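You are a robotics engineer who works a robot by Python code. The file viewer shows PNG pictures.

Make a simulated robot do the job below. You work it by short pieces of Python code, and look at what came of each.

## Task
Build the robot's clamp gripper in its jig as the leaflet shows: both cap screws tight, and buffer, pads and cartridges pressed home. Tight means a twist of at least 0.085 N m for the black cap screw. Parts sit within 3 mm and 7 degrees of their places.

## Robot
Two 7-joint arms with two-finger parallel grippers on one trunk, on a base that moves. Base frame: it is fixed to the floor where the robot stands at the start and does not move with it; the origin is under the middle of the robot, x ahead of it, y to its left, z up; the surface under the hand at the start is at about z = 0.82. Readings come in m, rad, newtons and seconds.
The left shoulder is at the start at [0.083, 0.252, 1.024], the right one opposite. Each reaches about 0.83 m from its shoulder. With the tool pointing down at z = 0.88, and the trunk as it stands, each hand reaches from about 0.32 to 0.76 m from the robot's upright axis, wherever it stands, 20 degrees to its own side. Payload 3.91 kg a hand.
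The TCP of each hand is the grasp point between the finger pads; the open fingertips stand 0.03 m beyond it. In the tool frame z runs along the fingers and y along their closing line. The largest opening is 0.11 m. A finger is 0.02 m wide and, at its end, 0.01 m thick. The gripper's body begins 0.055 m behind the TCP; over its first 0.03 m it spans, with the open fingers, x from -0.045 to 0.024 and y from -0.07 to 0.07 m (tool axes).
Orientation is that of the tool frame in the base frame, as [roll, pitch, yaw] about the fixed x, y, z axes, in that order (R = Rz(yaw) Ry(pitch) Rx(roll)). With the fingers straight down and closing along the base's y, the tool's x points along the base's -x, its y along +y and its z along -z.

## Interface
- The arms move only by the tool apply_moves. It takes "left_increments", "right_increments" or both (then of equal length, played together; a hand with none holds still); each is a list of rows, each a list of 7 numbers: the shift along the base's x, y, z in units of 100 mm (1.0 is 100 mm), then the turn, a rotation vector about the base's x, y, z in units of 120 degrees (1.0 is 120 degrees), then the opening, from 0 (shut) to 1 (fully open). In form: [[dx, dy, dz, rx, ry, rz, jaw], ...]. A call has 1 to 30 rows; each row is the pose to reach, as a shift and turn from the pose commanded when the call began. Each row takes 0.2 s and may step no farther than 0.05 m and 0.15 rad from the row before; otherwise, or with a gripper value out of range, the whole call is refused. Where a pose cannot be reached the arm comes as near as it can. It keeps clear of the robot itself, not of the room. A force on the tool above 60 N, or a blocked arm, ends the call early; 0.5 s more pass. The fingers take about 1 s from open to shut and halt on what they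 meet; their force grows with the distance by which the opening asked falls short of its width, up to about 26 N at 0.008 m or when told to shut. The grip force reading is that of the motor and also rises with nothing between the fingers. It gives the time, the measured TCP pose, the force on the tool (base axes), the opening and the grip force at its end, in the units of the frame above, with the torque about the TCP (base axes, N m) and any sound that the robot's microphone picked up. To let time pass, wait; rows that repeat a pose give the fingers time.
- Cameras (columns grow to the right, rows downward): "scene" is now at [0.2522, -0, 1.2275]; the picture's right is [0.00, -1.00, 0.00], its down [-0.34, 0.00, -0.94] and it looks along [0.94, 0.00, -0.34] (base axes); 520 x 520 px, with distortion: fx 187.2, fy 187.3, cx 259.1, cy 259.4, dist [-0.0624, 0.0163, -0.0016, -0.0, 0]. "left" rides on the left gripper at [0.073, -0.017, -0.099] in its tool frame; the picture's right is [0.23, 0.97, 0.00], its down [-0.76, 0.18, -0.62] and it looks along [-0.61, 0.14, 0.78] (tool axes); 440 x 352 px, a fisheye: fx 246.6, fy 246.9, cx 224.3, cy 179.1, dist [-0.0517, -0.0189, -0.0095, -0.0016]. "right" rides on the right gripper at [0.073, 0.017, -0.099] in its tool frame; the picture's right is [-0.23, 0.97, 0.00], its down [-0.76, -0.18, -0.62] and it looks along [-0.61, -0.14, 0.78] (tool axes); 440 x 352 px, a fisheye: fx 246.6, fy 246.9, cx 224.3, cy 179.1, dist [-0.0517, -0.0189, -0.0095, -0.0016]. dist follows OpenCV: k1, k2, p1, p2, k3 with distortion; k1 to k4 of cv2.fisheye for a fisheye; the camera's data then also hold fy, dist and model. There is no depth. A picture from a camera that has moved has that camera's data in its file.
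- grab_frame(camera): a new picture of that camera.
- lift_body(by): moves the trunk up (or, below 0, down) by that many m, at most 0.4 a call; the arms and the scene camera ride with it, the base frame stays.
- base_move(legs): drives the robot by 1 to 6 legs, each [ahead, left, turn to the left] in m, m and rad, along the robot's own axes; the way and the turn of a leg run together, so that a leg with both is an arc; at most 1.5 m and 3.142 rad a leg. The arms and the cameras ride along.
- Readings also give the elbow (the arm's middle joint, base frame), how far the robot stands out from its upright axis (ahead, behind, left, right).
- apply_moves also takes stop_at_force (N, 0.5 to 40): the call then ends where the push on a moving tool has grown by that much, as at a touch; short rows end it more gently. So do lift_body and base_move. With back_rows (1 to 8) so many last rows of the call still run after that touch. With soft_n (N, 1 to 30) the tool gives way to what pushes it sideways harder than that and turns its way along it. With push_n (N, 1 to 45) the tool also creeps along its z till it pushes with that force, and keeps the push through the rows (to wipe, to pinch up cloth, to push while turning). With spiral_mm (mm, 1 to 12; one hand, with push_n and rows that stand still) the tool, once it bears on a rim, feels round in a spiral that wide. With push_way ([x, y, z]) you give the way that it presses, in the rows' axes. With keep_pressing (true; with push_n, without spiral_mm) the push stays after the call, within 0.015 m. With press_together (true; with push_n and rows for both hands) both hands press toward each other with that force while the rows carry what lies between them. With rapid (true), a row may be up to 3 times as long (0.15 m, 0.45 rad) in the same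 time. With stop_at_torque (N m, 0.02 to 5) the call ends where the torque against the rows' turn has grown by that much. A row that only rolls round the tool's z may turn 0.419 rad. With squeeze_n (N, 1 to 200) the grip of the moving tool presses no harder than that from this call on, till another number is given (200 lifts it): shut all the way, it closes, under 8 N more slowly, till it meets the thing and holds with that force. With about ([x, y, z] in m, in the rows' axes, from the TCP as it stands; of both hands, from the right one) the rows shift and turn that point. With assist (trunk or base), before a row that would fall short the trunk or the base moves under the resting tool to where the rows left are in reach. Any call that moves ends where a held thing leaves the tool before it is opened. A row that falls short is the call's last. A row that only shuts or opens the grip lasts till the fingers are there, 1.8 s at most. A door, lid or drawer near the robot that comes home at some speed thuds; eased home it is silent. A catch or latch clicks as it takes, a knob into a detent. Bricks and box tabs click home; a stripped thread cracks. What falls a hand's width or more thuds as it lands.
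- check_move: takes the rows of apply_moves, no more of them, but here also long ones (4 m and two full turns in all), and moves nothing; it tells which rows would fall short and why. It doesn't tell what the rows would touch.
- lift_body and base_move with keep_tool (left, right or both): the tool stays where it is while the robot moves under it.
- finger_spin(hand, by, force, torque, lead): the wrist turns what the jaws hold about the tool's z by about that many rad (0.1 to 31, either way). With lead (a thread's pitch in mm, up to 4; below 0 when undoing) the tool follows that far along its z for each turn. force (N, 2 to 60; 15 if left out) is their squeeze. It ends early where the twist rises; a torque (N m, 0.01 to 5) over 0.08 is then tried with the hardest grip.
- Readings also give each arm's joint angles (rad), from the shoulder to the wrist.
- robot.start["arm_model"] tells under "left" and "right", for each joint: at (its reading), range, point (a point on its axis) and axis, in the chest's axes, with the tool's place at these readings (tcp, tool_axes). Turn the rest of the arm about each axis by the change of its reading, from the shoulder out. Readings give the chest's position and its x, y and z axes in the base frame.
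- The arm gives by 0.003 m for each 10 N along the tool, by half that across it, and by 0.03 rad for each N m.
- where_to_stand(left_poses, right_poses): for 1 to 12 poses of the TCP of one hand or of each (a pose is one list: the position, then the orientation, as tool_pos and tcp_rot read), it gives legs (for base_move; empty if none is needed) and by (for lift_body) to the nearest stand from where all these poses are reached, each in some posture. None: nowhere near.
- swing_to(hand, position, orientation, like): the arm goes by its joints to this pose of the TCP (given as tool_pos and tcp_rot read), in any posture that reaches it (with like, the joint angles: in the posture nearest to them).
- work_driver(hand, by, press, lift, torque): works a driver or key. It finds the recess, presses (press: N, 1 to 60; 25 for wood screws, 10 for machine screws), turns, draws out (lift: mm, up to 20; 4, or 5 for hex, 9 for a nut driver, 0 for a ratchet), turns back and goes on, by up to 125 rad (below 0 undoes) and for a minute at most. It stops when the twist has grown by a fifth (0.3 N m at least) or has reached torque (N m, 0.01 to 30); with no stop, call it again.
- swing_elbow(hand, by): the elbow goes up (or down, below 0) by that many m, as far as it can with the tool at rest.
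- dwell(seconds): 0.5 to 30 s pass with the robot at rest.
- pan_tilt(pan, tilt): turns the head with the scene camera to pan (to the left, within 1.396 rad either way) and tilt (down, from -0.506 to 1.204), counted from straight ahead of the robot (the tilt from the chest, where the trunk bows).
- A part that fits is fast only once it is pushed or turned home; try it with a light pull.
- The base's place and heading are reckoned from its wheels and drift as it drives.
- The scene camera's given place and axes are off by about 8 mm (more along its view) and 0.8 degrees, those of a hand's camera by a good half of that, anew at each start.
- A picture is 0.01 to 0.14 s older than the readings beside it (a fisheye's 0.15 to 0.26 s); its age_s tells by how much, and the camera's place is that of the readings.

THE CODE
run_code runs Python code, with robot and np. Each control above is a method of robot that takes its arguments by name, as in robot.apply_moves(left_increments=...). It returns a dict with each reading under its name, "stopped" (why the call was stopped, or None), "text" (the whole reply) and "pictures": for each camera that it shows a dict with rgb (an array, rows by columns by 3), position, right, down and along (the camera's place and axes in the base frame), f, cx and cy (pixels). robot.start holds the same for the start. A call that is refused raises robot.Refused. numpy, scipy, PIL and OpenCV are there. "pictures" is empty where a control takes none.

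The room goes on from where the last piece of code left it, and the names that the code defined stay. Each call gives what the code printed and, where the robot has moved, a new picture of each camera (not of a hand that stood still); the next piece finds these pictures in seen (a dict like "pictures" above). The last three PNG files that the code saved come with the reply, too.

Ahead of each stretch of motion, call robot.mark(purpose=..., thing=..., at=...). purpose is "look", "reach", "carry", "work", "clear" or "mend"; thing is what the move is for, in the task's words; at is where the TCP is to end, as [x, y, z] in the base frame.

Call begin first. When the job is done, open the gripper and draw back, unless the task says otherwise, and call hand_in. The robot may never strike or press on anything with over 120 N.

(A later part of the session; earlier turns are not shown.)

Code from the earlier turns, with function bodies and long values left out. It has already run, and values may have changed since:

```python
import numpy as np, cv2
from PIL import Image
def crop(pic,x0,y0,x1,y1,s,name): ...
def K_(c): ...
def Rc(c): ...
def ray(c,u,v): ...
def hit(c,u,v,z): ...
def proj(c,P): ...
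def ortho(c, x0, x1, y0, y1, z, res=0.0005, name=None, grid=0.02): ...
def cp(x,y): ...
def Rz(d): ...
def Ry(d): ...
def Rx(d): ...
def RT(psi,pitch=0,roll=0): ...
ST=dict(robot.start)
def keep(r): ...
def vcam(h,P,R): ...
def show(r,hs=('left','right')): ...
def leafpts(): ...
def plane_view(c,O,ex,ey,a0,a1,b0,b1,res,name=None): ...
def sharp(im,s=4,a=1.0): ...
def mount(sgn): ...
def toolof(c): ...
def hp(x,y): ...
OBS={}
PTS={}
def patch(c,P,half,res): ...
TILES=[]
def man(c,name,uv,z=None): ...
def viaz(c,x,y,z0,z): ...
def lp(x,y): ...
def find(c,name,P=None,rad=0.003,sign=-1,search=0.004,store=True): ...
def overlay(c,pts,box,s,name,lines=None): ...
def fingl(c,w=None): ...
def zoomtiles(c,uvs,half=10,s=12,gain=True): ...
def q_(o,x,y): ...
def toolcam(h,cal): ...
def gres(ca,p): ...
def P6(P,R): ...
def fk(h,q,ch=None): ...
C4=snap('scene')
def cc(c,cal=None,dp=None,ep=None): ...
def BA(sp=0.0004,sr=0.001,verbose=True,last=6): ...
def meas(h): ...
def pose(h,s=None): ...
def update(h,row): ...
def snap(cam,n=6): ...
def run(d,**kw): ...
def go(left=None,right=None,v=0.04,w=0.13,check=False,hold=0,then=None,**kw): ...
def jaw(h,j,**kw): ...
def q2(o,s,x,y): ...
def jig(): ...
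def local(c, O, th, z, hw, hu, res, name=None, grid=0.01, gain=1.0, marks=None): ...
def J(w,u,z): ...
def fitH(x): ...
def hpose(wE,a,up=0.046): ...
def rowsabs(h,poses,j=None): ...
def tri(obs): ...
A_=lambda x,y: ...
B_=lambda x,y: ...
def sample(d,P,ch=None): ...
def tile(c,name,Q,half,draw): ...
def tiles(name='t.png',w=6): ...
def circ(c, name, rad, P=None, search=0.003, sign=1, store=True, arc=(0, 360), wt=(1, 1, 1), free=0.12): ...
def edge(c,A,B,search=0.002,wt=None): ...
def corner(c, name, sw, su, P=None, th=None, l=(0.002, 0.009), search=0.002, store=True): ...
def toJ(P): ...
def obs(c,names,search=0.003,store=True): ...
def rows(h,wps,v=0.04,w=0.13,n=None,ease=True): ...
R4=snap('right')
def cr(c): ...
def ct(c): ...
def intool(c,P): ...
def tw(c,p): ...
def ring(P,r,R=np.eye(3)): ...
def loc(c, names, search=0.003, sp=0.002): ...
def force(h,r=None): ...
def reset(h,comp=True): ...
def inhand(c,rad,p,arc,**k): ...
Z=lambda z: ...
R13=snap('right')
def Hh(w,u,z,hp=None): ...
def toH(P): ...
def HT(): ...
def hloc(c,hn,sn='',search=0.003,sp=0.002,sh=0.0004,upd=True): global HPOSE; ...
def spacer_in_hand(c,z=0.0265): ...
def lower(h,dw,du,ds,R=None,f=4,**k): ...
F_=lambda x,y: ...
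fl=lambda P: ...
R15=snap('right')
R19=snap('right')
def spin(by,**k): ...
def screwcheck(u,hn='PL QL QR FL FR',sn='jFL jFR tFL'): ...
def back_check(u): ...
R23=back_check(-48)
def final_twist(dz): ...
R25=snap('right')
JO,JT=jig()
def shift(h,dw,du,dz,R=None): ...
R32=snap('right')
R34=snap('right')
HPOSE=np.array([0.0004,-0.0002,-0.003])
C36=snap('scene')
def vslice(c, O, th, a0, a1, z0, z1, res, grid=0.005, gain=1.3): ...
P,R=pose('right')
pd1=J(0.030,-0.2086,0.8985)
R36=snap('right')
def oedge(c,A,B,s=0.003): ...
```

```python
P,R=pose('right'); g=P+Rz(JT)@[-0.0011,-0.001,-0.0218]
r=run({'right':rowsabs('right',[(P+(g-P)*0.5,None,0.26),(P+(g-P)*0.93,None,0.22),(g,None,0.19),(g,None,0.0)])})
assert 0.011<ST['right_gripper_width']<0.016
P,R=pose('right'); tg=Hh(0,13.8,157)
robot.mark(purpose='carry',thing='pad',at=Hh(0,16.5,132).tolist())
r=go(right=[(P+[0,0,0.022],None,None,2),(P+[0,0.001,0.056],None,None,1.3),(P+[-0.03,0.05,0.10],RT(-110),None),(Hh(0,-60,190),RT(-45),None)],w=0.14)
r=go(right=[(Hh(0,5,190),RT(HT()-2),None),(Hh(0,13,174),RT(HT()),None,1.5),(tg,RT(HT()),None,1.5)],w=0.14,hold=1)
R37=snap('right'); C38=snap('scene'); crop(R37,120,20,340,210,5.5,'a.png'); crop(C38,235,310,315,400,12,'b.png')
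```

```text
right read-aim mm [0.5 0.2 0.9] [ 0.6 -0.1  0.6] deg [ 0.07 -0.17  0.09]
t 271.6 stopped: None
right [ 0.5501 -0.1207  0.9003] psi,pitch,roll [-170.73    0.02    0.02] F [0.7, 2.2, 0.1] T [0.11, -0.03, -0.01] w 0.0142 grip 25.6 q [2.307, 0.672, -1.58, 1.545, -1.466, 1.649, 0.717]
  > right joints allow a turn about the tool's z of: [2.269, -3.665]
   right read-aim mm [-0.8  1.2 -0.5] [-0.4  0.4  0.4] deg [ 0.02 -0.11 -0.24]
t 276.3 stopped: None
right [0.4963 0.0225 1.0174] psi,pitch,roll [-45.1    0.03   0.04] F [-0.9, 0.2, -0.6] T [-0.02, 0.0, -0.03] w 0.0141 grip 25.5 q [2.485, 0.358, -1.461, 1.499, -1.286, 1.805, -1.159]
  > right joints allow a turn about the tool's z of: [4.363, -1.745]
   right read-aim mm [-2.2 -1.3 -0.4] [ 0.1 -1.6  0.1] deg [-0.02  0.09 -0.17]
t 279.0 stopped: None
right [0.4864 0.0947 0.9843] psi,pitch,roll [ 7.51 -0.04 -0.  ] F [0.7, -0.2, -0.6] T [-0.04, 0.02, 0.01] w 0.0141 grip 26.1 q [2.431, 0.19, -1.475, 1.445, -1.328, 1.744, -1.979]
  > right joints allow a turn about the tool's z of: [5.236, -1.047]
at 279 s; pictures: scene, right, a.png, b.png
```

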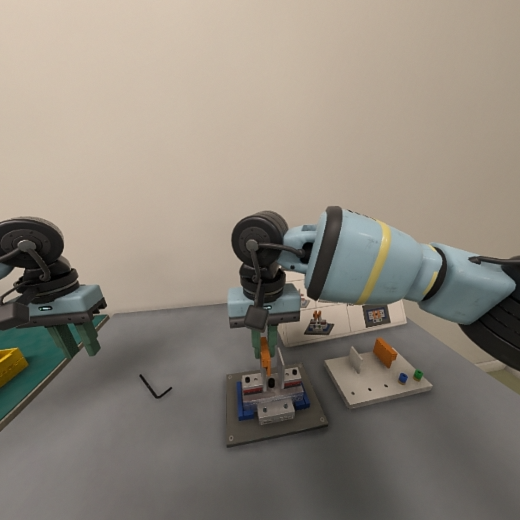

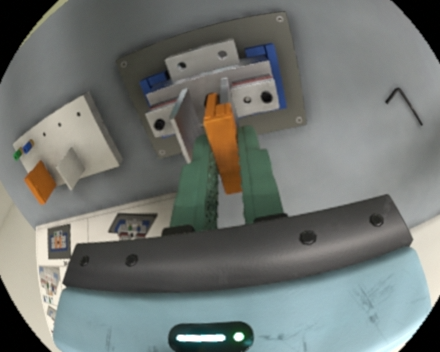

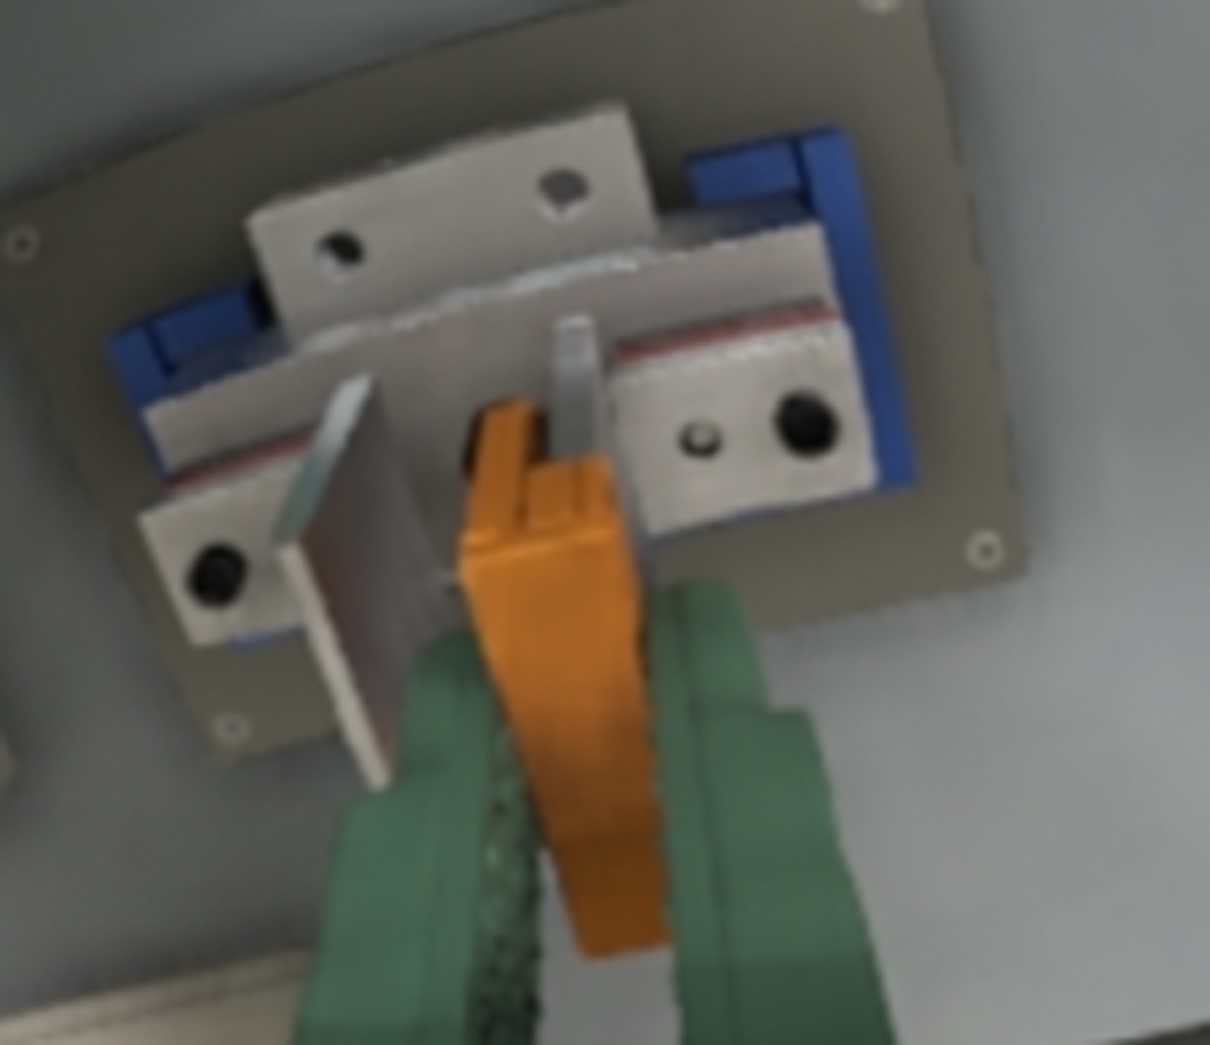

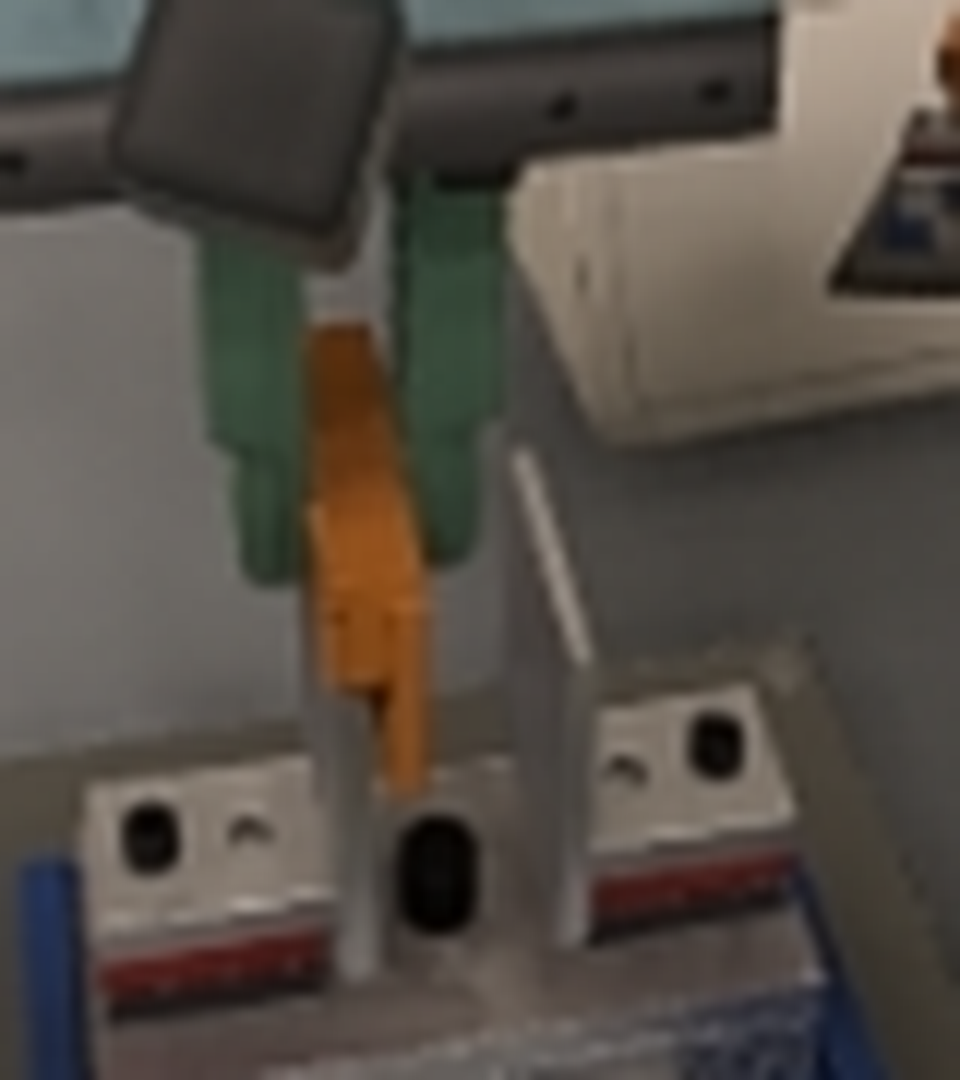

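```python
hp_now=HPOSE.copy()
def blade(c,u,z=113.5,ends=(1,1)):
    o=[]
    for w0,w1 in((-18,-8),(8,18)):
        a=toH(oedge(c,Hh(w0,u+1.5,z),Hh(w1,u+1.5,z),0.0014))[1]; b=toH(oedge(c,Hh(w0,u-1.5,z),Hh(w1,u-1.5,z),0.0014))[1]; o.append(((a+b)/2,a-b))
    e_=[toH(oedge(c,Hh(w,u-0.8,z),Hh(w,u+0.8,z),0.0025))[0] for w in(-21,21)]
    print(c['id'],'u,width',np.round(o,2).tolist(),'ends',np.round(e_,2),'yaw',round(np.degrees((o[1][0]-o[0][0])/26),2))
HPOSE=np.array([0.0005,-0.0004,-0.0024]); blade(R32,-17.7)
HPOSE=np.array([0.0002,-0.0002,-0.0082]); blade(R34,17.6)
HPOSE=hp_now
hloc(R37,'PL QL QR FL FR','jFL jFR jBL jBR',sh=0.0008); blade(R37,-17.7)
print('left blade front face',[toH(oedge(R37,Hh(-22.2,u,z),Hh(-21.8,u,z),0.0015))[1].round(2) for z in(65,85) for u in(15.1,20.1)])
print('left foot',toH(corner(R37,'f',-1,-1,Hh(13,58,60.3),store=False)),toH(oedge(R37,Hh(13,24,60.3),Hh(13,32,60.3))), 'right foot',toH(corner(R37,'f',-1,1,Hh(13,-58,60.3),store=False)))
def padin(c,s=1):
    f=lambda A,B,sr=0.003:(intool(c,oedge(c,tw(c,np.array(A)/1000),tw(c,np.array(B)/1000),sr))*1000).round(2)
    print('far top',f([-25.5,-5,15.5],[-25.5,2,15.5]),'cap bottom',f([25.5,s*1.5,37.3],[25.5,s*5,37.3]),'skirt bottom',f([25.5,-s*3.2-.45,61.2],[25.5,-s*5.5-.45,61.2]),'side -y',f([14,-7.5,15.5],[23,-7.5,15.5]),f([-24,-7.5,15.5],[-16,-7.5,15.5]))
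padin(R37)
TILES.clear()
Image.fromarray(np.hstack([vslice(R37,Hh(w,17.6,0),HT()-90,-0.012,0.016,0.895,0.975,0.0001) for w in(-22,-25.5)]+[vslice(C38,Hh(-23,17.6,0),HT()-90,-0.012,0.016,0.895,0.975,0.0001)])).save('a.png')
```

```text
92 u,width [[-18.16, 4.52], [-17.58, 2.79]] ends [-21.72  21.4 ] yaw 1.28
94 u,width [[16.91, 2.82], [16.73, 2.77]] ends [-21.35  21.09] yaw -0.39
100 right dp [-0.5  0.2  0.2  0.3 -0.3 -3.1] housing [  0.6  -0.5 -15.3] res {'PL': 0.92, 'QL': 0.08, 'QR': 0.31, 'FL': 0.29, 'FR': 0.47, 'jFL': 0.08, 'jFR': 0.18, 'jBL': 0.06, 'jBR': 0.08}
  TCP in housing [ -0.3  13.7 157.2] tip [ -0.3  13.7 124.7] yaw,tilt [-1.06  0.02  0.01]
100 u,width [[-17.72, 2.81], [-18.11, 2.95]] ends [-20.32  20.03] yaw -0.85
left blade front face [np.float64(14.4), np.float64(20.38), np.float64(14.51), np.float64(20.99)]
left foot [13.09337222 57.86672547 60.3       ] [13.28855708 28.         60.3       ] right foot [ 13.18832262 -57.95572656  60.3       ]
far top [-26.6  -1.5  15.5] cap bottom [23.8   3.25 37.3 ] skirt bottom [24.47 -4.8  61.2 ] side -y [18.5  -7.66 15.5 ] [-20.   -7.5  15.5]
at 279 s; pictures: a.png
```

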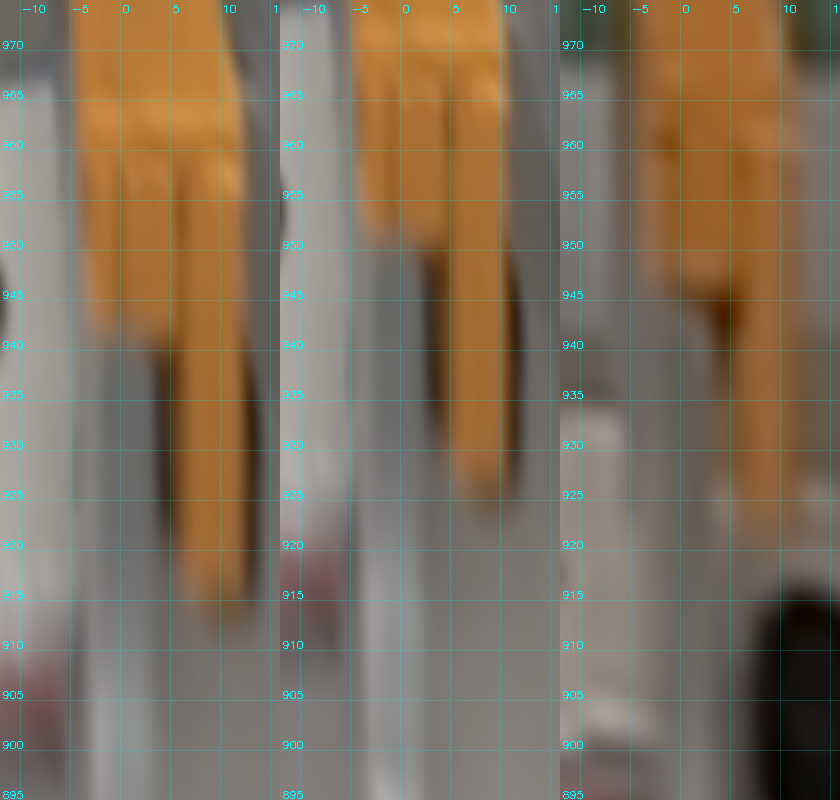

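```python
r=shift('right',-0.8,2.5,-4,RT(HT()+0.15))
R38=snap('right'); hloc(R38,'QL QR FL FR','jFL jFR jBL jBR'); print('slot',toH(tw(R38,[-0.0013,0.00125,0.0373]))); padin(R38); TILES.clear()
```

```text
right read-aim mm [-1.   0.5  1.2] [ 1.2 -2.   1.7] deg [-0.22  0.12 -0.12]
t 279.7 stopped: None
right [0.4852 0.0968 0.9808] psi,pitch,roll [ 8.51 -0.05 -0.06] F [0.3, -2.1, 0.6] T [-0.09, 0.01, 0.07] w 0.0141 grip 26.2 q [2.428, 0.183, -1.477, 1.445, -1.333, 1.742, -1.993]
  > right joints allow a turn about the tool's z of: [5.236, -1.047]
102 right dp [-0.4  0.6  1.   0.2  0.4 -3. ] housing [ 0.4 -0.5 -6.4] res {'QL': 0.11, 'QR': 0.26, 'FL': 0.06, 'FR': 0.2, 'jFL': 0.11, 'jFR': 0.23, 'jBL': 0.09, 'jBR': 0.07}
  TCP in housing [ -0.7  16.4 154.3] tip [ -0.7  16.4 121.8] yaw,tilt [-0.56  0.07 -0.05]
slot [  0.59400081  17.65354033 117.01449818]
far top [-26.58  -1.5   15.5 ] cap bottom [23.69  3.25 37.3 ] skirt bottom [23.99 -4.8  61.2 ] side -y [18.5  -7.56 15.5 ] [-20.   -7.5  15.5]
at 280 s; pictures: scene
```

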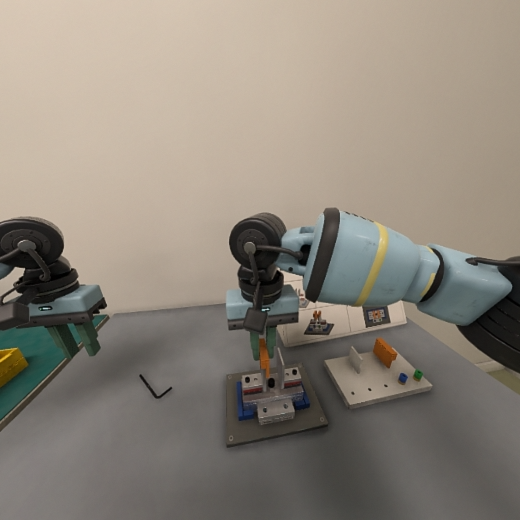

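```python
robot.mark(purpose='work',thing='pad',at=Hh(-1,16.3,131).tolist())
r=lower('right',-0.4,-0.3,[1,3,5,8,12,16,19,21,22.5,24,25.5],RT(9.1),f=6)
R39=snap('right'); hloc(R39,'QL QR FL FR','jFL jFR jBL'); print('slot',toH(tw(R39,[-0.0013,0.00125,0.0373]))); padin(R39); TILES.clear()
```

```text
t 282.0 stopped: stopped in row 9 (right hand): the force on the tool changed by as much as was asked; the commanded pose now lies on the row's line, as far along as the tool got
right [0.4845 0.096  0.9629] psi,pitch,roll [8.99 0.06 0.16] F [0.0, -0.3, -0.6] T [-0.09, -0.06, 0.01] w 0.0141 grip 25.9 q [2.395, 0.197, -1.489, 1.48, -1.36, 1.712, -1.988]
  > right joints allow a turn about the tool's z of: [5.236, -0.873]
  > heard: snap
  > stopped in row 9 (right hand): the force on the tool changed by as much as was asked; the commanded pose now lies on the row's line, as far along as the tool got
  went down 17.9
103 right dp [-0.5  0.9 -0.4  0.5  0.5 -1.4] housing [ 0.3 -0.3 -1.8] res {'QL': 0.15, 'QR': 0.12, 'FL': 0.17, 'FR': 0.09, 'jFL': 0.11, 'jFR': 0.09, 'jBL': 0.08}
  TCP in housing [ -1.4  15.9 135.1] tip [ -1.4  16.1 102.6] yaw,tilt [-0.26 -0.04  0.2 ]
slot [-0.08021722 17.3178364  97.79937168]
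far top [-26.56  -1.5   15.5 ] cap bottom [23.66  3.25 37.3 ] skirt bottom [23.97 -4.8  61.2 ] side -y [18.5  -7.56 15.5 ] [-20.    -7.52  15.5 ]
at 282 s; pictures: scene, right
```

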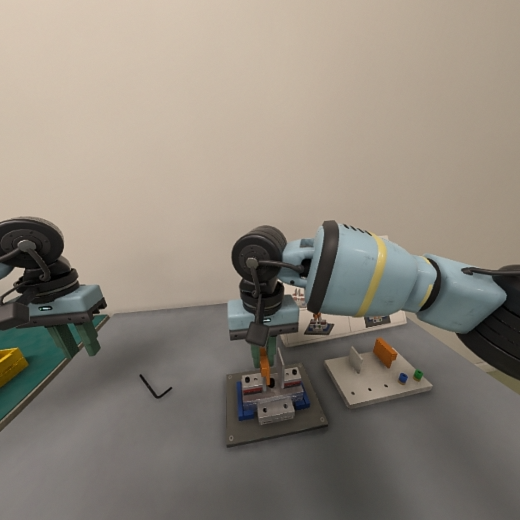

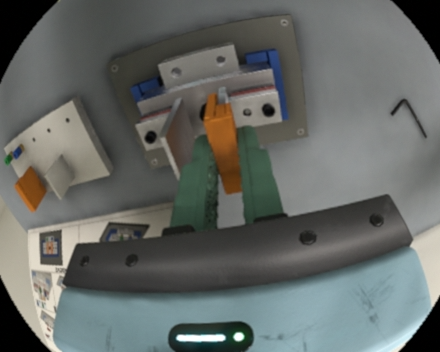

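```python
def press_pull(down=6.5,up=1.7,hn='QL QR FL FR',sn='jFL jFR jBL'):
    r=run({'right':[[0,0,-down/200,0,0,0,0.0]]+[[0,0,-down/100,0,0,0,0.0]]*2}); c=snap('right'); hloc(c,hn,sn,upd=False)
    r=run({'right':[[0,0,down/140,0,0,0,0.0]]+[[0,0,(down+up)/100,0,0,0,0.0]]*3}); c=snap('right'); hloc(c,hn,sn,upd=False); TILES.clear(); return c
R40=press_pull(); padin(R40)
```

```text
right read-aim mm [-0.7  0.3  6.6] [ 0.6 -0.2  6.4] deg [ 0.01 -0.06 -0.07]
t 282.6 stopped: None
right [0.4845 0.096  0.9564] psi,pitch,roll [8.99 0.06 0.16] F [0.3, -3.0, 12.5] T [-0.1, 0.03, 0.02] w 0.0141 grip 26.0 q [2.393, 0.195, -1.489, 1.478, -1.361, 1.712, -1.99]
  > right joints allow a turn about the tool's z of: [5.236, -0.873]
104 right dp [-0.5  0.9 -0.2  0.1  0.3 -0.7] housing [ 0.4 -0.2 -2. ] res {'QL': 0.19, 'QR': 0.09, 'FL': 0.09, 'FR': 0.02, 'jFL': 0.18, 'jFR': 0.08, 'jBL': 0.09}
  TCP in housing [ -1.4  16.  135.2] tip [ -1.4  16.1 102.7] yaw,tilt [-0.29 -0.1   0.17]
   right read-aim mm [-0.6  0.5 -1.6] [ 0.7 -0.1 -1.8] deg [-0.03  0.01 -0.07]
t 283.5 stopped: None
right [0.4845 0.0961 0.9638] psi,pitch,roll [8.96 0.05 0.15] F [-0.7, -1.5, -1.6] T [-0.09, -0.02, -0.01] w 0.0141 grip 25.9 q [2.395, 0.194, -1.487, 1.478, -1.36, 1.714, -1.988]
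  > left_mean force: [0.12, -0.03, -0.08]
  > right_mean force: [-0.32, -1.83, -2.18]
  > right joints allow a turn about the tool's z of: [5.236, -0.873]
105 right dp [-0.6  0.8 -1.1  0.3  0.2 -0.9] housing [ 0.4 -0.2 -1. ] res {'QL': 0.14, 'QR': 0.24, 'FL': 0.06, 'FR': 0.17, 'jFL': 0.12, 'jFR': 0.08, 'jBL': 0.05}
  TCP in housing [ -1.4  15.9 135.3] tip [ -1.4  16.  102.8] yaw,tilt [-0.26 -0.04  0.17]
far top [-26.58  -1.5   15.5 ] cap bottom [23.64  3.25 37.3 ] skirt bottom [23.97 -4.8  61.2 ] side -y [18.5  -7.57 15.5 ] [-20.    -7.51  15.5 ]
at 284 s; pictures: scene
```

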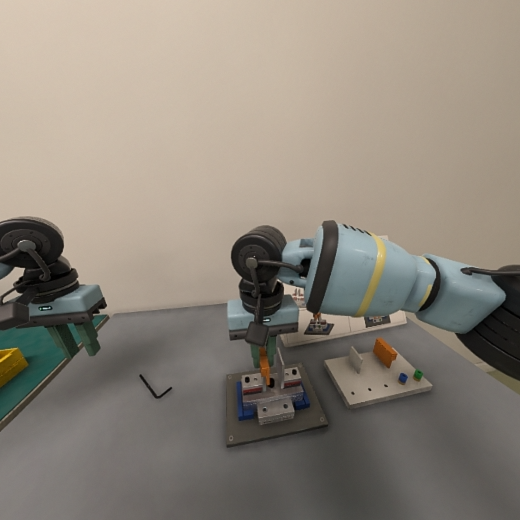

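```python
P,R=pose('right')
robot.mark(purpose='clear',thing='pad',at=(P+[0,0,0.028]).tolist())
r=run({'right':rowsabs('right',[(P-[0,0,0.0012],None,0.0),(P-[0,0,0.0012],None,0.21)])})
pd2=J(0.029,-0.2878,0.9005)
robot.mark(purpose='reach',thing='pad',at=pd2.tolist())
r=go(right=[(P+[0,0,0.026],None,0.22,1.5),(P+[0.01,-0.05,0.036],None,0.25),(pd2+[-0.003,0.018,0.055],RT(JT),0.27),(pd2+[0,0,0.022],RT(JT),0.28,1.6)],hold=1)
R41=snap('right'); C41=snap('scene'); crop(R41,110,0,350,220,5,'a.png'); crop(C41,225,330,330,450,9,'b.png')
for n in 'jFR jBR tFL tBL tFR tBR oS1 oB blue green'.split(): print(n,proj(cc(R41),PTS[n]))
```

```text
right read-aim mm [-0.3  0.6 -0.3] [0.2 1.1 0.6] deg [-0.13 -0.05  0.24]
t 284.2 stopped: None
right [0.4845 0.0964 0.9627] psi,pitch,roll [9.04 0.06 0.11] F [0.0, -0.6, 0.1] T [0.03, 0.03, -0.01] w 0.0229 grip 0.1 q [2.395, 0.194, -1.487, 1.478, -1.361, 1.714, -1.991]
  > right joints allow a turn about the tool's z of: [5.236, -0.873]
   right read-aim mm [0.4 0.8 2.1] [0.2 0.3 2.6] deg [ 0.15  0.04 -0.03]
t 287.1 stopped: None
right [ 0.5626 -0.1976  0.9235] psi,pitch,roll [ 9.25 -0.01  0.07] F [0.2, 0.3, -0.2] T [0.0, -0.02, -0.04] w 0.0301 grip 0.1 q [2.354, 0.78, -1.585, 1.456, -1.452, 1.696, -2.618]
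  > right joints allow a turn about the tool's z of: [5.585, -0.349]
jFR [[402.12557332  11.01089939]]
jBR [[411.73132091 110.69889595]]
tFL [[364.24516149   7.59795626]]
tBL [[372.77290161 116.57042254]]
tFR [[125.74044129  42.54774922]]
tBR [[167.97685016 153.69564138]]
oS1 [[350.168318    25.52911124]]
oB [[257.5111436   30.19023819]]
blue [[202.95332107  43.68799461]]
green [[148.16620628  60.36074394]]
at 287 s; pictures: scene, right, a.png, b.png
```

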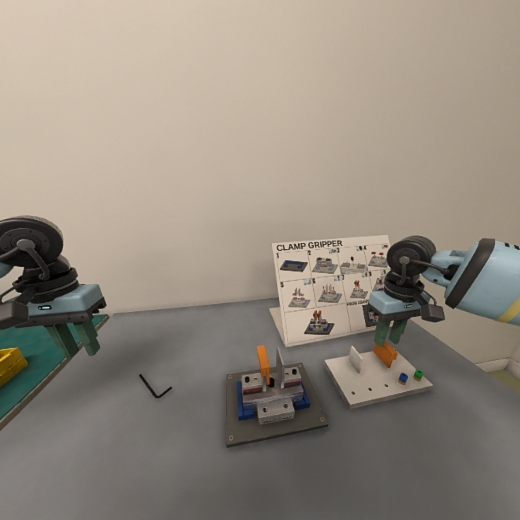

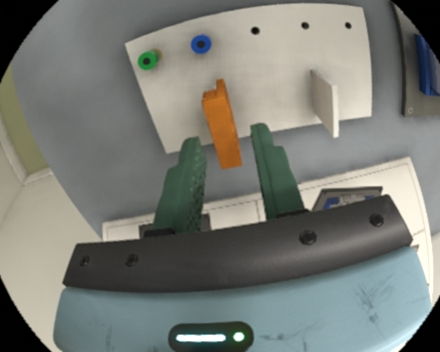

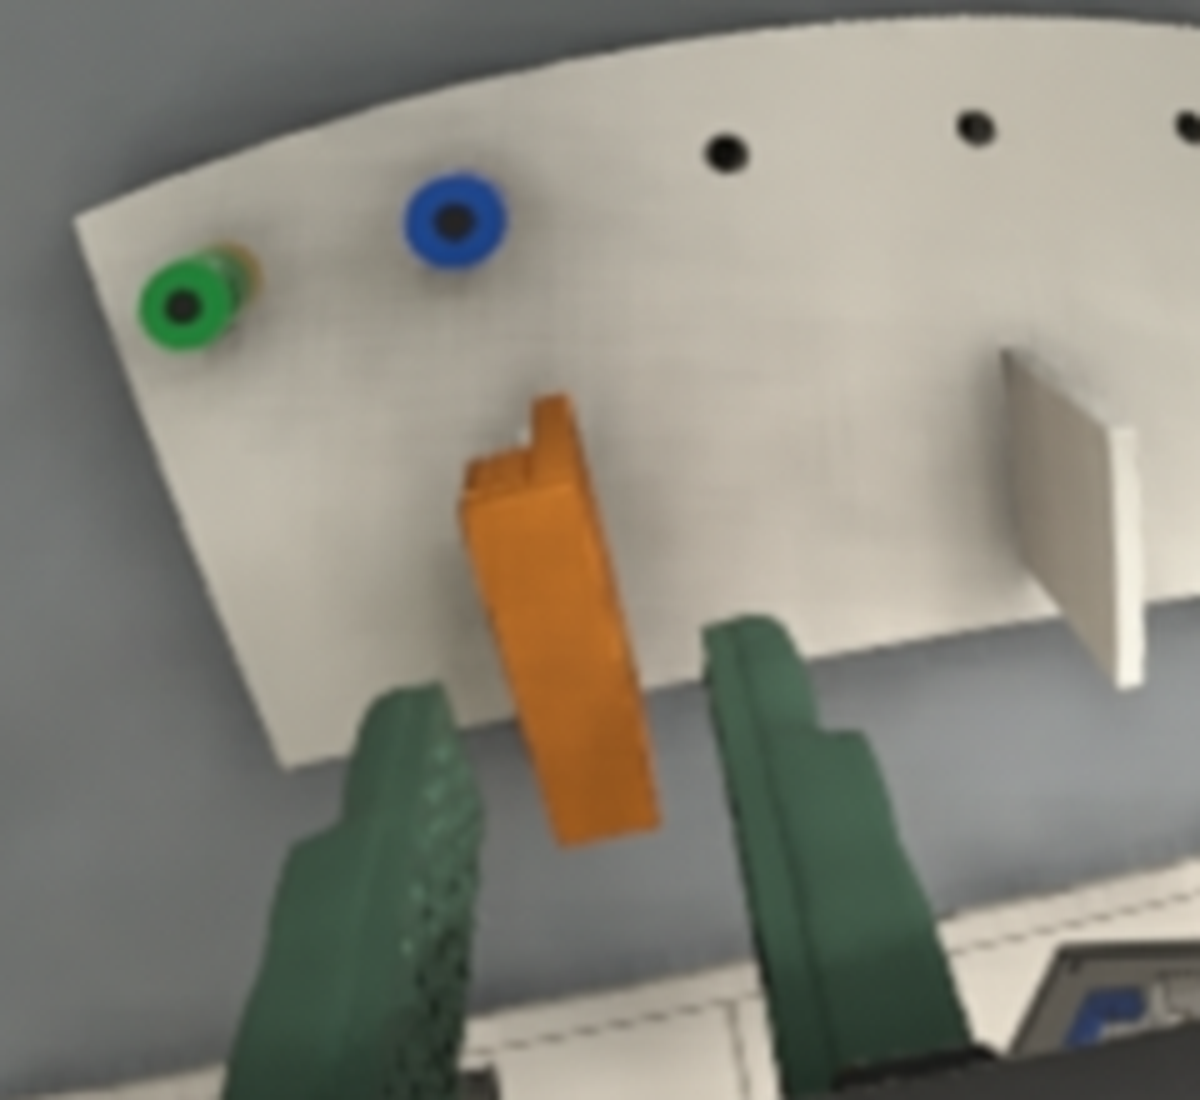

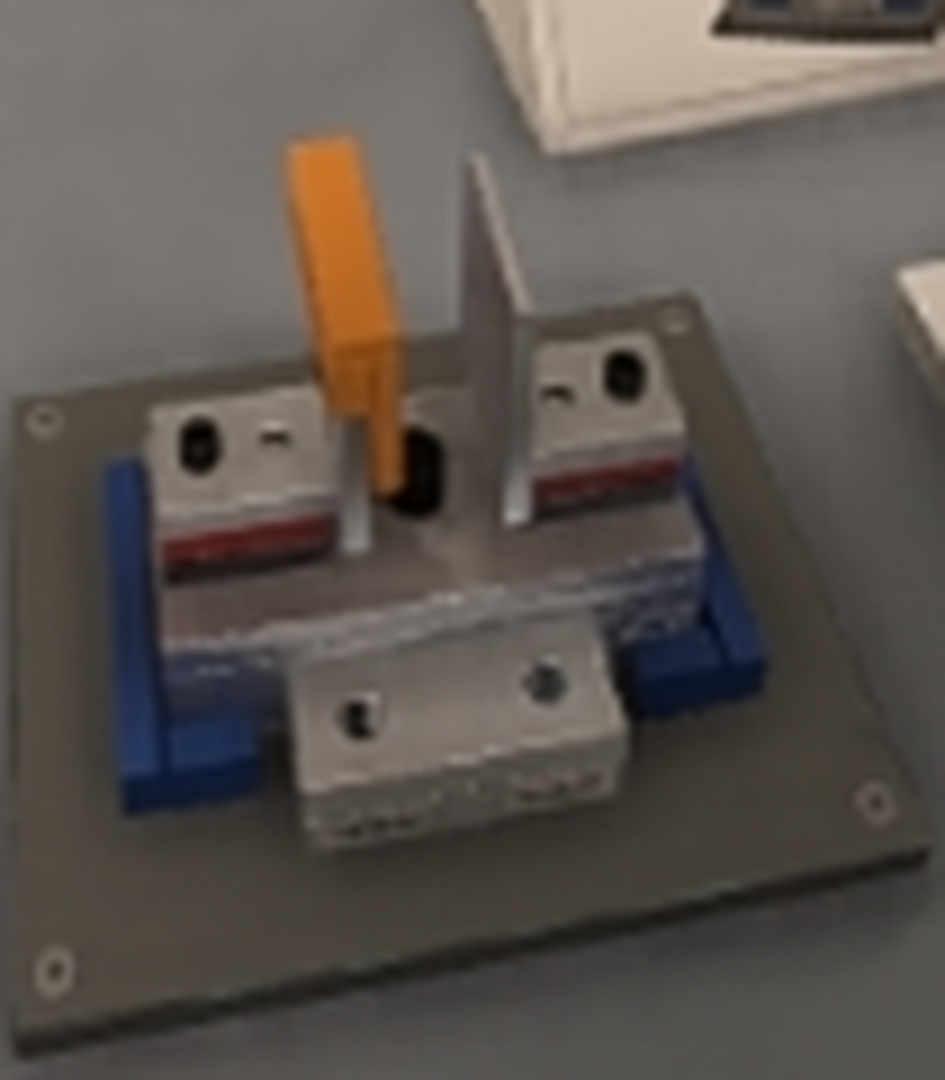

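```python
loc(R41,'jBR tBL tFR tBR oS1 oB blue green')
back=toJ(oedge(R41,J(0.054,-0.293,0.885),J(0.054,-0.284,0.885))); side=toJ(oedge(R41,J(0.012,-0.2953,0.885),J(0.045,-0.2953,0.885))); print(back,side,toJ(oedge(R41,J(0.003,-0.286,0.8393),J(0.003,-0.283,0.8393))))
hloc(C41,'QL QR FL FR','jFL jFR jBL jBR'); TILES.clear()
dd=np.array([back[0]-0.0255,side[1]+0.007+0.00045,0.9005])-toJ(ct(R41)); print(dd); assert np.abs(dd[:2]).max()<0.003
P,R=pose('right'); g=P+Rz(JT)@(dd*[0.9,0.8,1])
r=run({'right':rowsabs('right',[(P+(g-P)*0.5,None,0.26),(P+(g-P)*0.93,None,0.22),(g,None,0.19),(g,None,0.0)])})
assert 0.011<ST['right_gripper_width']<0.016
P,R=pose('right'); tg=Hh(0,-13,157)
robot.mark(purpose='carry',thing='pad',at=Hh(0,-15.6,135).tolist())
r=go(right=[(P+[0,0,0.022],None,None,2),(P+[0,0.001,0.056],None,None,1.3),(P+[-0.025,0.07,0.105],None,None),(Hh(0,-45,191),RT(HT()),None),(Hh(0,-15,187),None,None,1.2),(Hh(0,-12.5,174),None,None,1.3),(tg,None,None,1.5)],hold=1)
R42=snap('right'); C42=snap('scene'); crop(R42,120,20,340,210,5.5,'a.png')
```

```text
106 right {'jBR': [-0.8, -2.8], 'tBL': [-1.1, -2.4], 'tFR': [-0.1, -1.5], 'tBR': [-0.9, -1.6], 'oS1': [-0.3, -2.5], 'oB': [-0.2, -1.9], 'blue': [-0.3, -1.7], 'green': [-0.1, -1.6]}
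  dp [-0.2  1.8  0.9  0.6 -0.3 -0.3] res {'jBR': 0.06, 'tBL': 0.26, 'tFR': 0.06, 'tBR': 0.23, 'oS1': 0.08, 'oB': 0.11, 'blue': 0.1, 'green': 0.15}
  tool in jig [ 0.0293 -0.2858  0.9245] tip [ 0.0294 -0.2857  0.8917]
[ 0.05336169 -0.2885      0.885     ] [ 0.0285     -0.29538023  0.885     ] [ 0.00250811 -0.2845      0.8393    ]
107 scene dp [-0.2  0.5 -0.2  0.4  0.4  0.1] housing [ 0.3 -0.1 -1.5] res {'QL': 0.27, 'QR': 0.15, 'FL': 0.37, 'FR': 0.08, 'jFL': 0.05, 'jFR': 0.08, 'jBL': 0.09, 'jBR': 0.07}
[-0.00147941 -0.00214369 -0.02397543]
   right read-aim mm [0.6 0.7 0.3] [0.6 0.2 0.5] deg [0.13 0.08 0.06]
t 288.5 stopped: None
right [ 0.5618 -0.1994  0.8997] psi,pitch,roll [ 9.27 -0.03  0.12] F [0.0, 0.8, 0.1] T [-0.01, -0.03, -0.03] w 0.0141 grip 25.6 q [2.314, 0.796, -1.593, 1.478, -1.477, 1.658, -2.616]
  > right joints allow a turn about the tool's z of: [5.585, -0.349]
   right read-aim mm [ 0.5  2.3 -2.8] [ 1.   1.1 -1.3] deg [-0.08 -0.02  0.04]
t 292.2 stopped: None
right [0.4902 0.0694 0.9835] psi,pitch,roll [ 9.2   0.   -0.04] F [0.4, 0.2, 0.3] T [0.02, -0.01, 0.01] w 0.0141 grip 26.5 q [2.459, 0.257, -1.524, 1.489, -1.3, 1.712, -2.044]
  > right joints allow a turn about the tool's z of: [5.236, -0.873]
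at 292 s; pictures: scene, right, a.png
```

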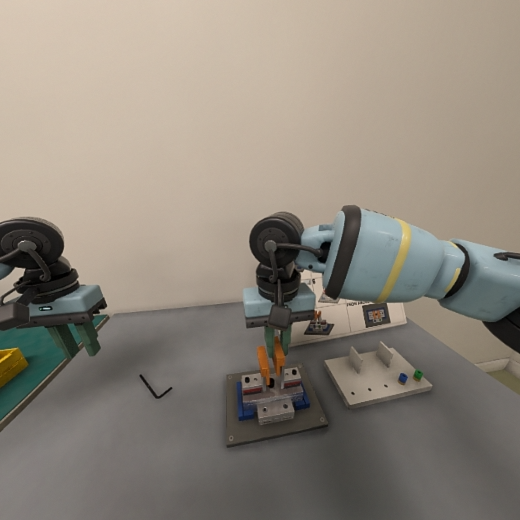

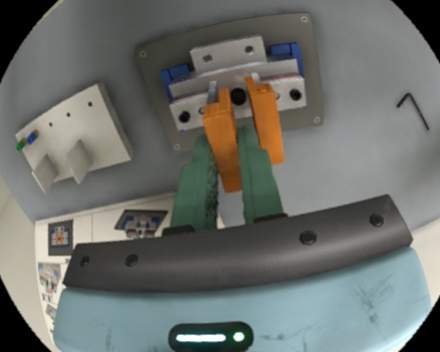

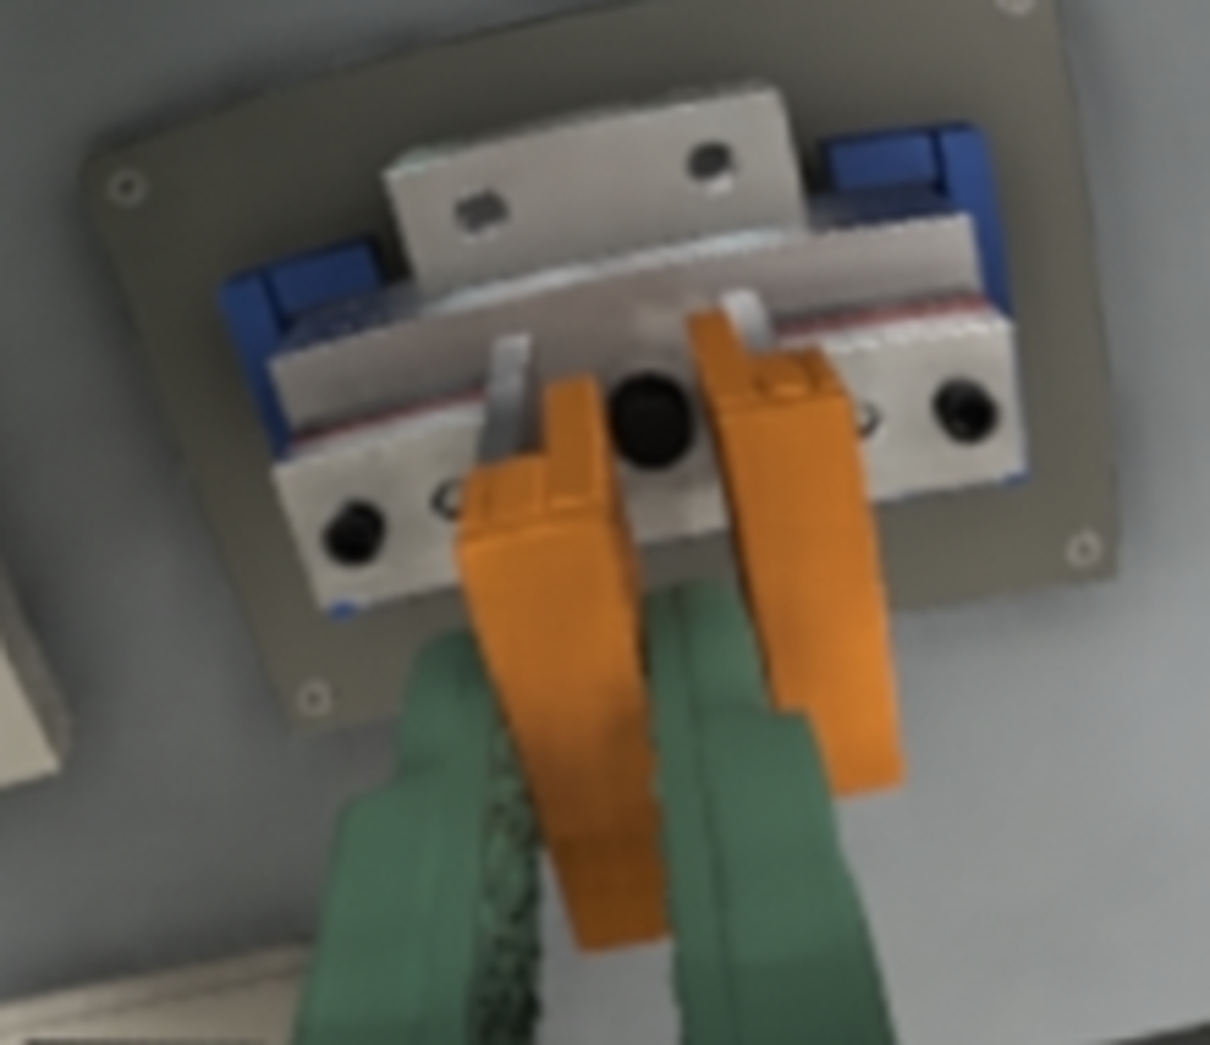

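```python
hloc(R42,'QL QR FL FR','jFL jFR jBL jBR'); padin(R42,-1)
print('slot',toH(tw(R42,[0,-0.00215,0.0373])))
print('right blade front face',[toH(oedge(R42,Hh(-22.2,u,z),Hh(-21.8,u,z),0.0015))[1].round(2) for z in(58,) for u in(-15.1,-20.1)])
print('right foot',toH(corner(R42,'f',-1,1,Hh(13,-58,60.3),store=False)),toH(corner(R42,'f',1,1,Hh(-13,-58,60.3),store=False)))
blade(R40,-17.7,112.8); blade(R39,-17.7,112.8); TILES.clear()
```

```text
108 right dp [-0.7  1.6 -0.7  0.3 -0.1 -0.7] housing [ 0.4  0.1 -2.4] res {'QL': 0.28, 'QR': 0.22, 'FL': 0.14, 'FR': 0.15, 'jFL': 0.17, 'jFR': 0.27, 'jBL': 0.11, 'jBR': 0.23}
  TCP in housing [ -0.1 -10.8 155.4] tip [ -0.1 -10.8 122.9] yaw,tilt [ 0.03 -0.01 -0.02]
far top [-25.55  -1.5   15.5 ] cap bottom [25.53 -3.25 37.3 ] skirt bottom [25.54  3.9  61.2 ] side -y [18.5  -7.71 15.5 ] [-20.    -7.56  15.5 ]
slot [ -0.12656943 -12.92888227 118.09249126]
right blade front face [np.float64(-14.44), np.float64(-20.02)]
right foot [ 13.10680547 -57.93906582  60.3       ] [-13.57622019 -57.9550396   60.3       ]
105 u,width [[-18.59, 3.09], [-18.92, 2.84]] ends [-19.93  18.7 ] yaw -0.72
103 u,width [[-18.49, 3.08], [-18.9, 2.76]] ends [-20.    20.51] yaw -0.9
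at 292 s; pictures: none, as the robot has not moved
```

```python
r=shift('right',0.2,-3.9,-2.2,RT(HT()-0.6))
R43=snap('right'); hloc(R43,'QL QR FL FR','jFL jFR jBL jBR'); s_=toH(tw(R43,[0,-0.0022,0.0373])); print('slot',s_); TILES.clear()
```

```text
right read-aim mm [-0.4  0.9 -0.4] [ 0.7 -0.6  0.2] deg [0.07 0.03 0.22]
t 292.9 stopped: None
right [0.491  0.0656 0.9813] psi,pitch,roll [ 8.6  -0.01  0.02] F [0.3, -0.1, -0.1] T [0.0, 0.03, 0.04] w 0.0141 grip 26.0 q [2.457, 0.267, -1.525, 1.496, -1.302, 1.71, -2.04]
  > right joints allow a turn about the tool's z of: [5.236, -0.873]
110 right dp [-0.8  1.6 -0.4 -0.1 -0.5  1.3] housing [ 0.5  0.1 -1.9] res {'QL': 0.06, 'QR': 0.16, 'FL': 0.08, 'FR': 0.12, 'jFL': 0.05, 'jFR': 0.2, 'jBL': 0.06, 'jBR': 0.37}
  TCP in housing [  0.  -14.5 153.5] tip [  0.  -14.5 121. ] yaw,tilt [-0.48 -0.02  0.01]
slot [  0.02776079 -16.71156263 116.24937522]
at 293 s; pictures: scene, right
```

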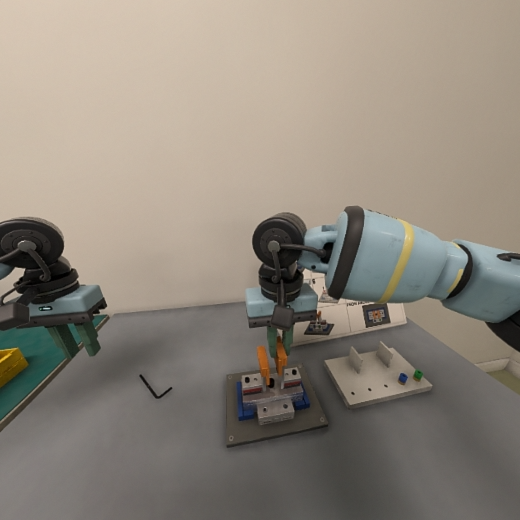

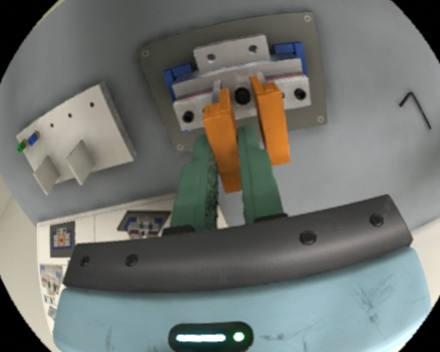

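```python
print(pose('right'), meas('right'))
c=snap('right')
crop(c,0,0,440,352,2,'a.png')
```

```text
(array([0.49104222, 0.06564758, 0.98127581]), array([[-0.98875218, -0.14956303, -0.00016264],
       [-0.14956309,  0.98875211,  0.00038626],
       [ 0.00010304,  0.00040624, -0.99999991]])) (array([0.49114997, 0.06575565, 0.9812183 ]), array([[-0.98836117, -0.15212476, -0.0005131 ],
       [-0.15212528,  0.98836047,  0.00121422],
       [ 0.00032242,  0.00127814, -0.99999913]]), array([0.49059993, 0.0665113 , 0.98093659]), array([0.4917, 0.065 , 0.9815]))
at 293 s; pictures: a.png
```

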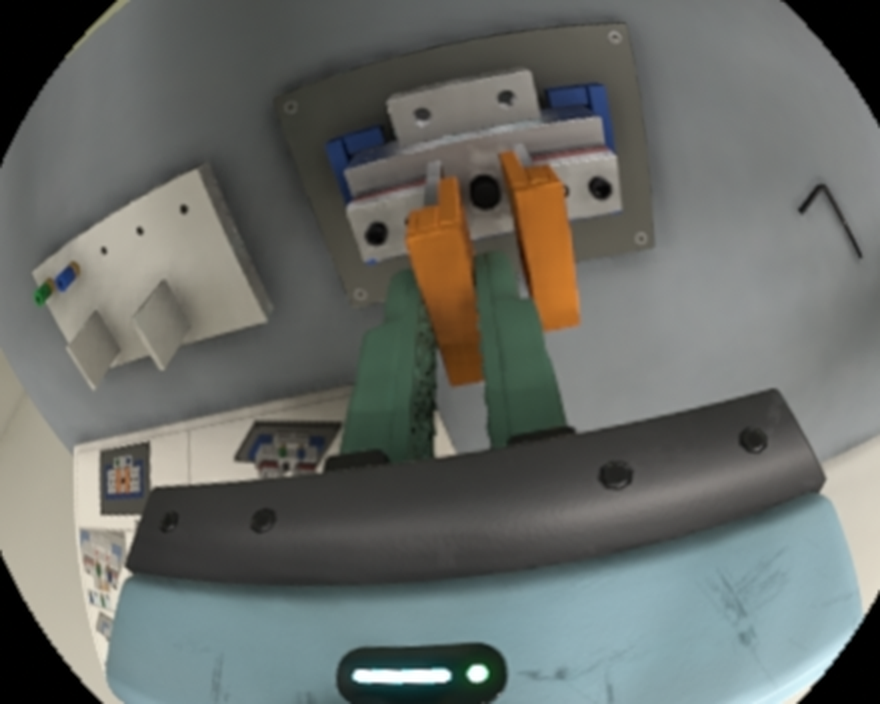

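```python
robot.mark(purpose='work',thing='pad',at=Hh(0,-15.4,132).tolist())
r=lower('right',0.1,-0.9,[0.5,2,4,8,12,16,19,21,22.5,24],RT(HT()-0.6),f=6)
print(r['text'])
c=snap('right'); hloc(c,'PL PR FL FR','jFL jFR jBL',upd=False); TILES.clear()
crop(c,120,0,360,200,4,'a.png')
```

```text
t 295.3 stopped: stopped in row 9 (right hand): the force on the tool changed by as much as was asked; the commanded pose now lies on the row's line, as far along as the tool got
right [0.4902 0.0645 0.9625] psi,pitch,roll [8.67 0.11 0.41] F [0.9, 1.3, -2.2] T [0.04, 0.06, -0.01] w 0.0141 grip 26.2 q [2.424, 0.284, -1.536, 1.531, -1.328, 1.679, -2.026]
  > right joints allow a turn about the tool's z of: [5.236, -0.873]
  > heard: snap
  > stopped in row 9 (right hand): the force on the tool changed by as much as was asked; the commanded pose now lies on the row's line, as far along as the tool got
  went down 19.8
time: 295.3
left_tool_pos: [0.4797, 0.4367, 0.9887]
left_tcp_rot: [-3.135, -0.004, -2.988]
left_contact_force: [0.1, 0.4, 0.9]
left_wrist_torque: [0.01, -0.01, -0.01]
left_gripper_width: 0.0285
left_finger_force: 0.0
left_joint angles: [2.438, 1.011, -1.47, 1.73, -1.365, 1.868, -2.231]
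left_elbow: [0.2472, 0.6157, 1.0842]
right_tool_pos: [0.4912, 0.0641, 0.9616]
right_tcp_rot: [3.136, 0.001, -2.99]
right_contact_force: [0.9, 1.3, -2.2]
right_wrist_torque: [0.04, 0.06, -0.01]
right_gripper_width: 0.0141
right_finger_force: 26.2
right_joint angles: [2.424, 0.284, -1.536, 1.531, -1.328, 1.679, -2.026]
right_elbow: [0.3723, -0.2203, 1.1096]
right joints allow a turn about the tool's z of: [5.236, -0.873]
trunk travel left (down, up): [-0.287, 0.227]
robot x, y, heading: [-0.0284, 0.0965, -0.005]
stands out: [0.566, 0.317, 0.588, 0.379]
chest position: [0.0381, 0.0978, 1.0377]
chest axes: [[0.826, 0.0009, -0.5636], [-0.0011, 1.0, -0.0001], [0.5636, 0.0007, 0.826]]
head pan, tilt: [0.0, 0.351]
heard: snap
stopped in row 9 (right hand): the force on the tool changed by as much as was asked; the commanded pose now lies on the row's line, as far along as the tool got
112 right dp [ 0.5  1.1 -0.9  0.1  0.  -1.3] housing [ 0.1 -0.1 -3.2] res {'PL': 0.11, 'PR': 1.06, 'FL': 0.09, 'FR': 0.23, 'jFL': 0.11, 'jFR': 0.25, 'jBL': 0.02}
  TCP in housing [  0.1 -16.5 134.2] tip [  0.2 -16.2 101.7] yaw,tilt [-0.56 -0.1   0.42]
at 295 s; pictures: scene, right, a.png
```

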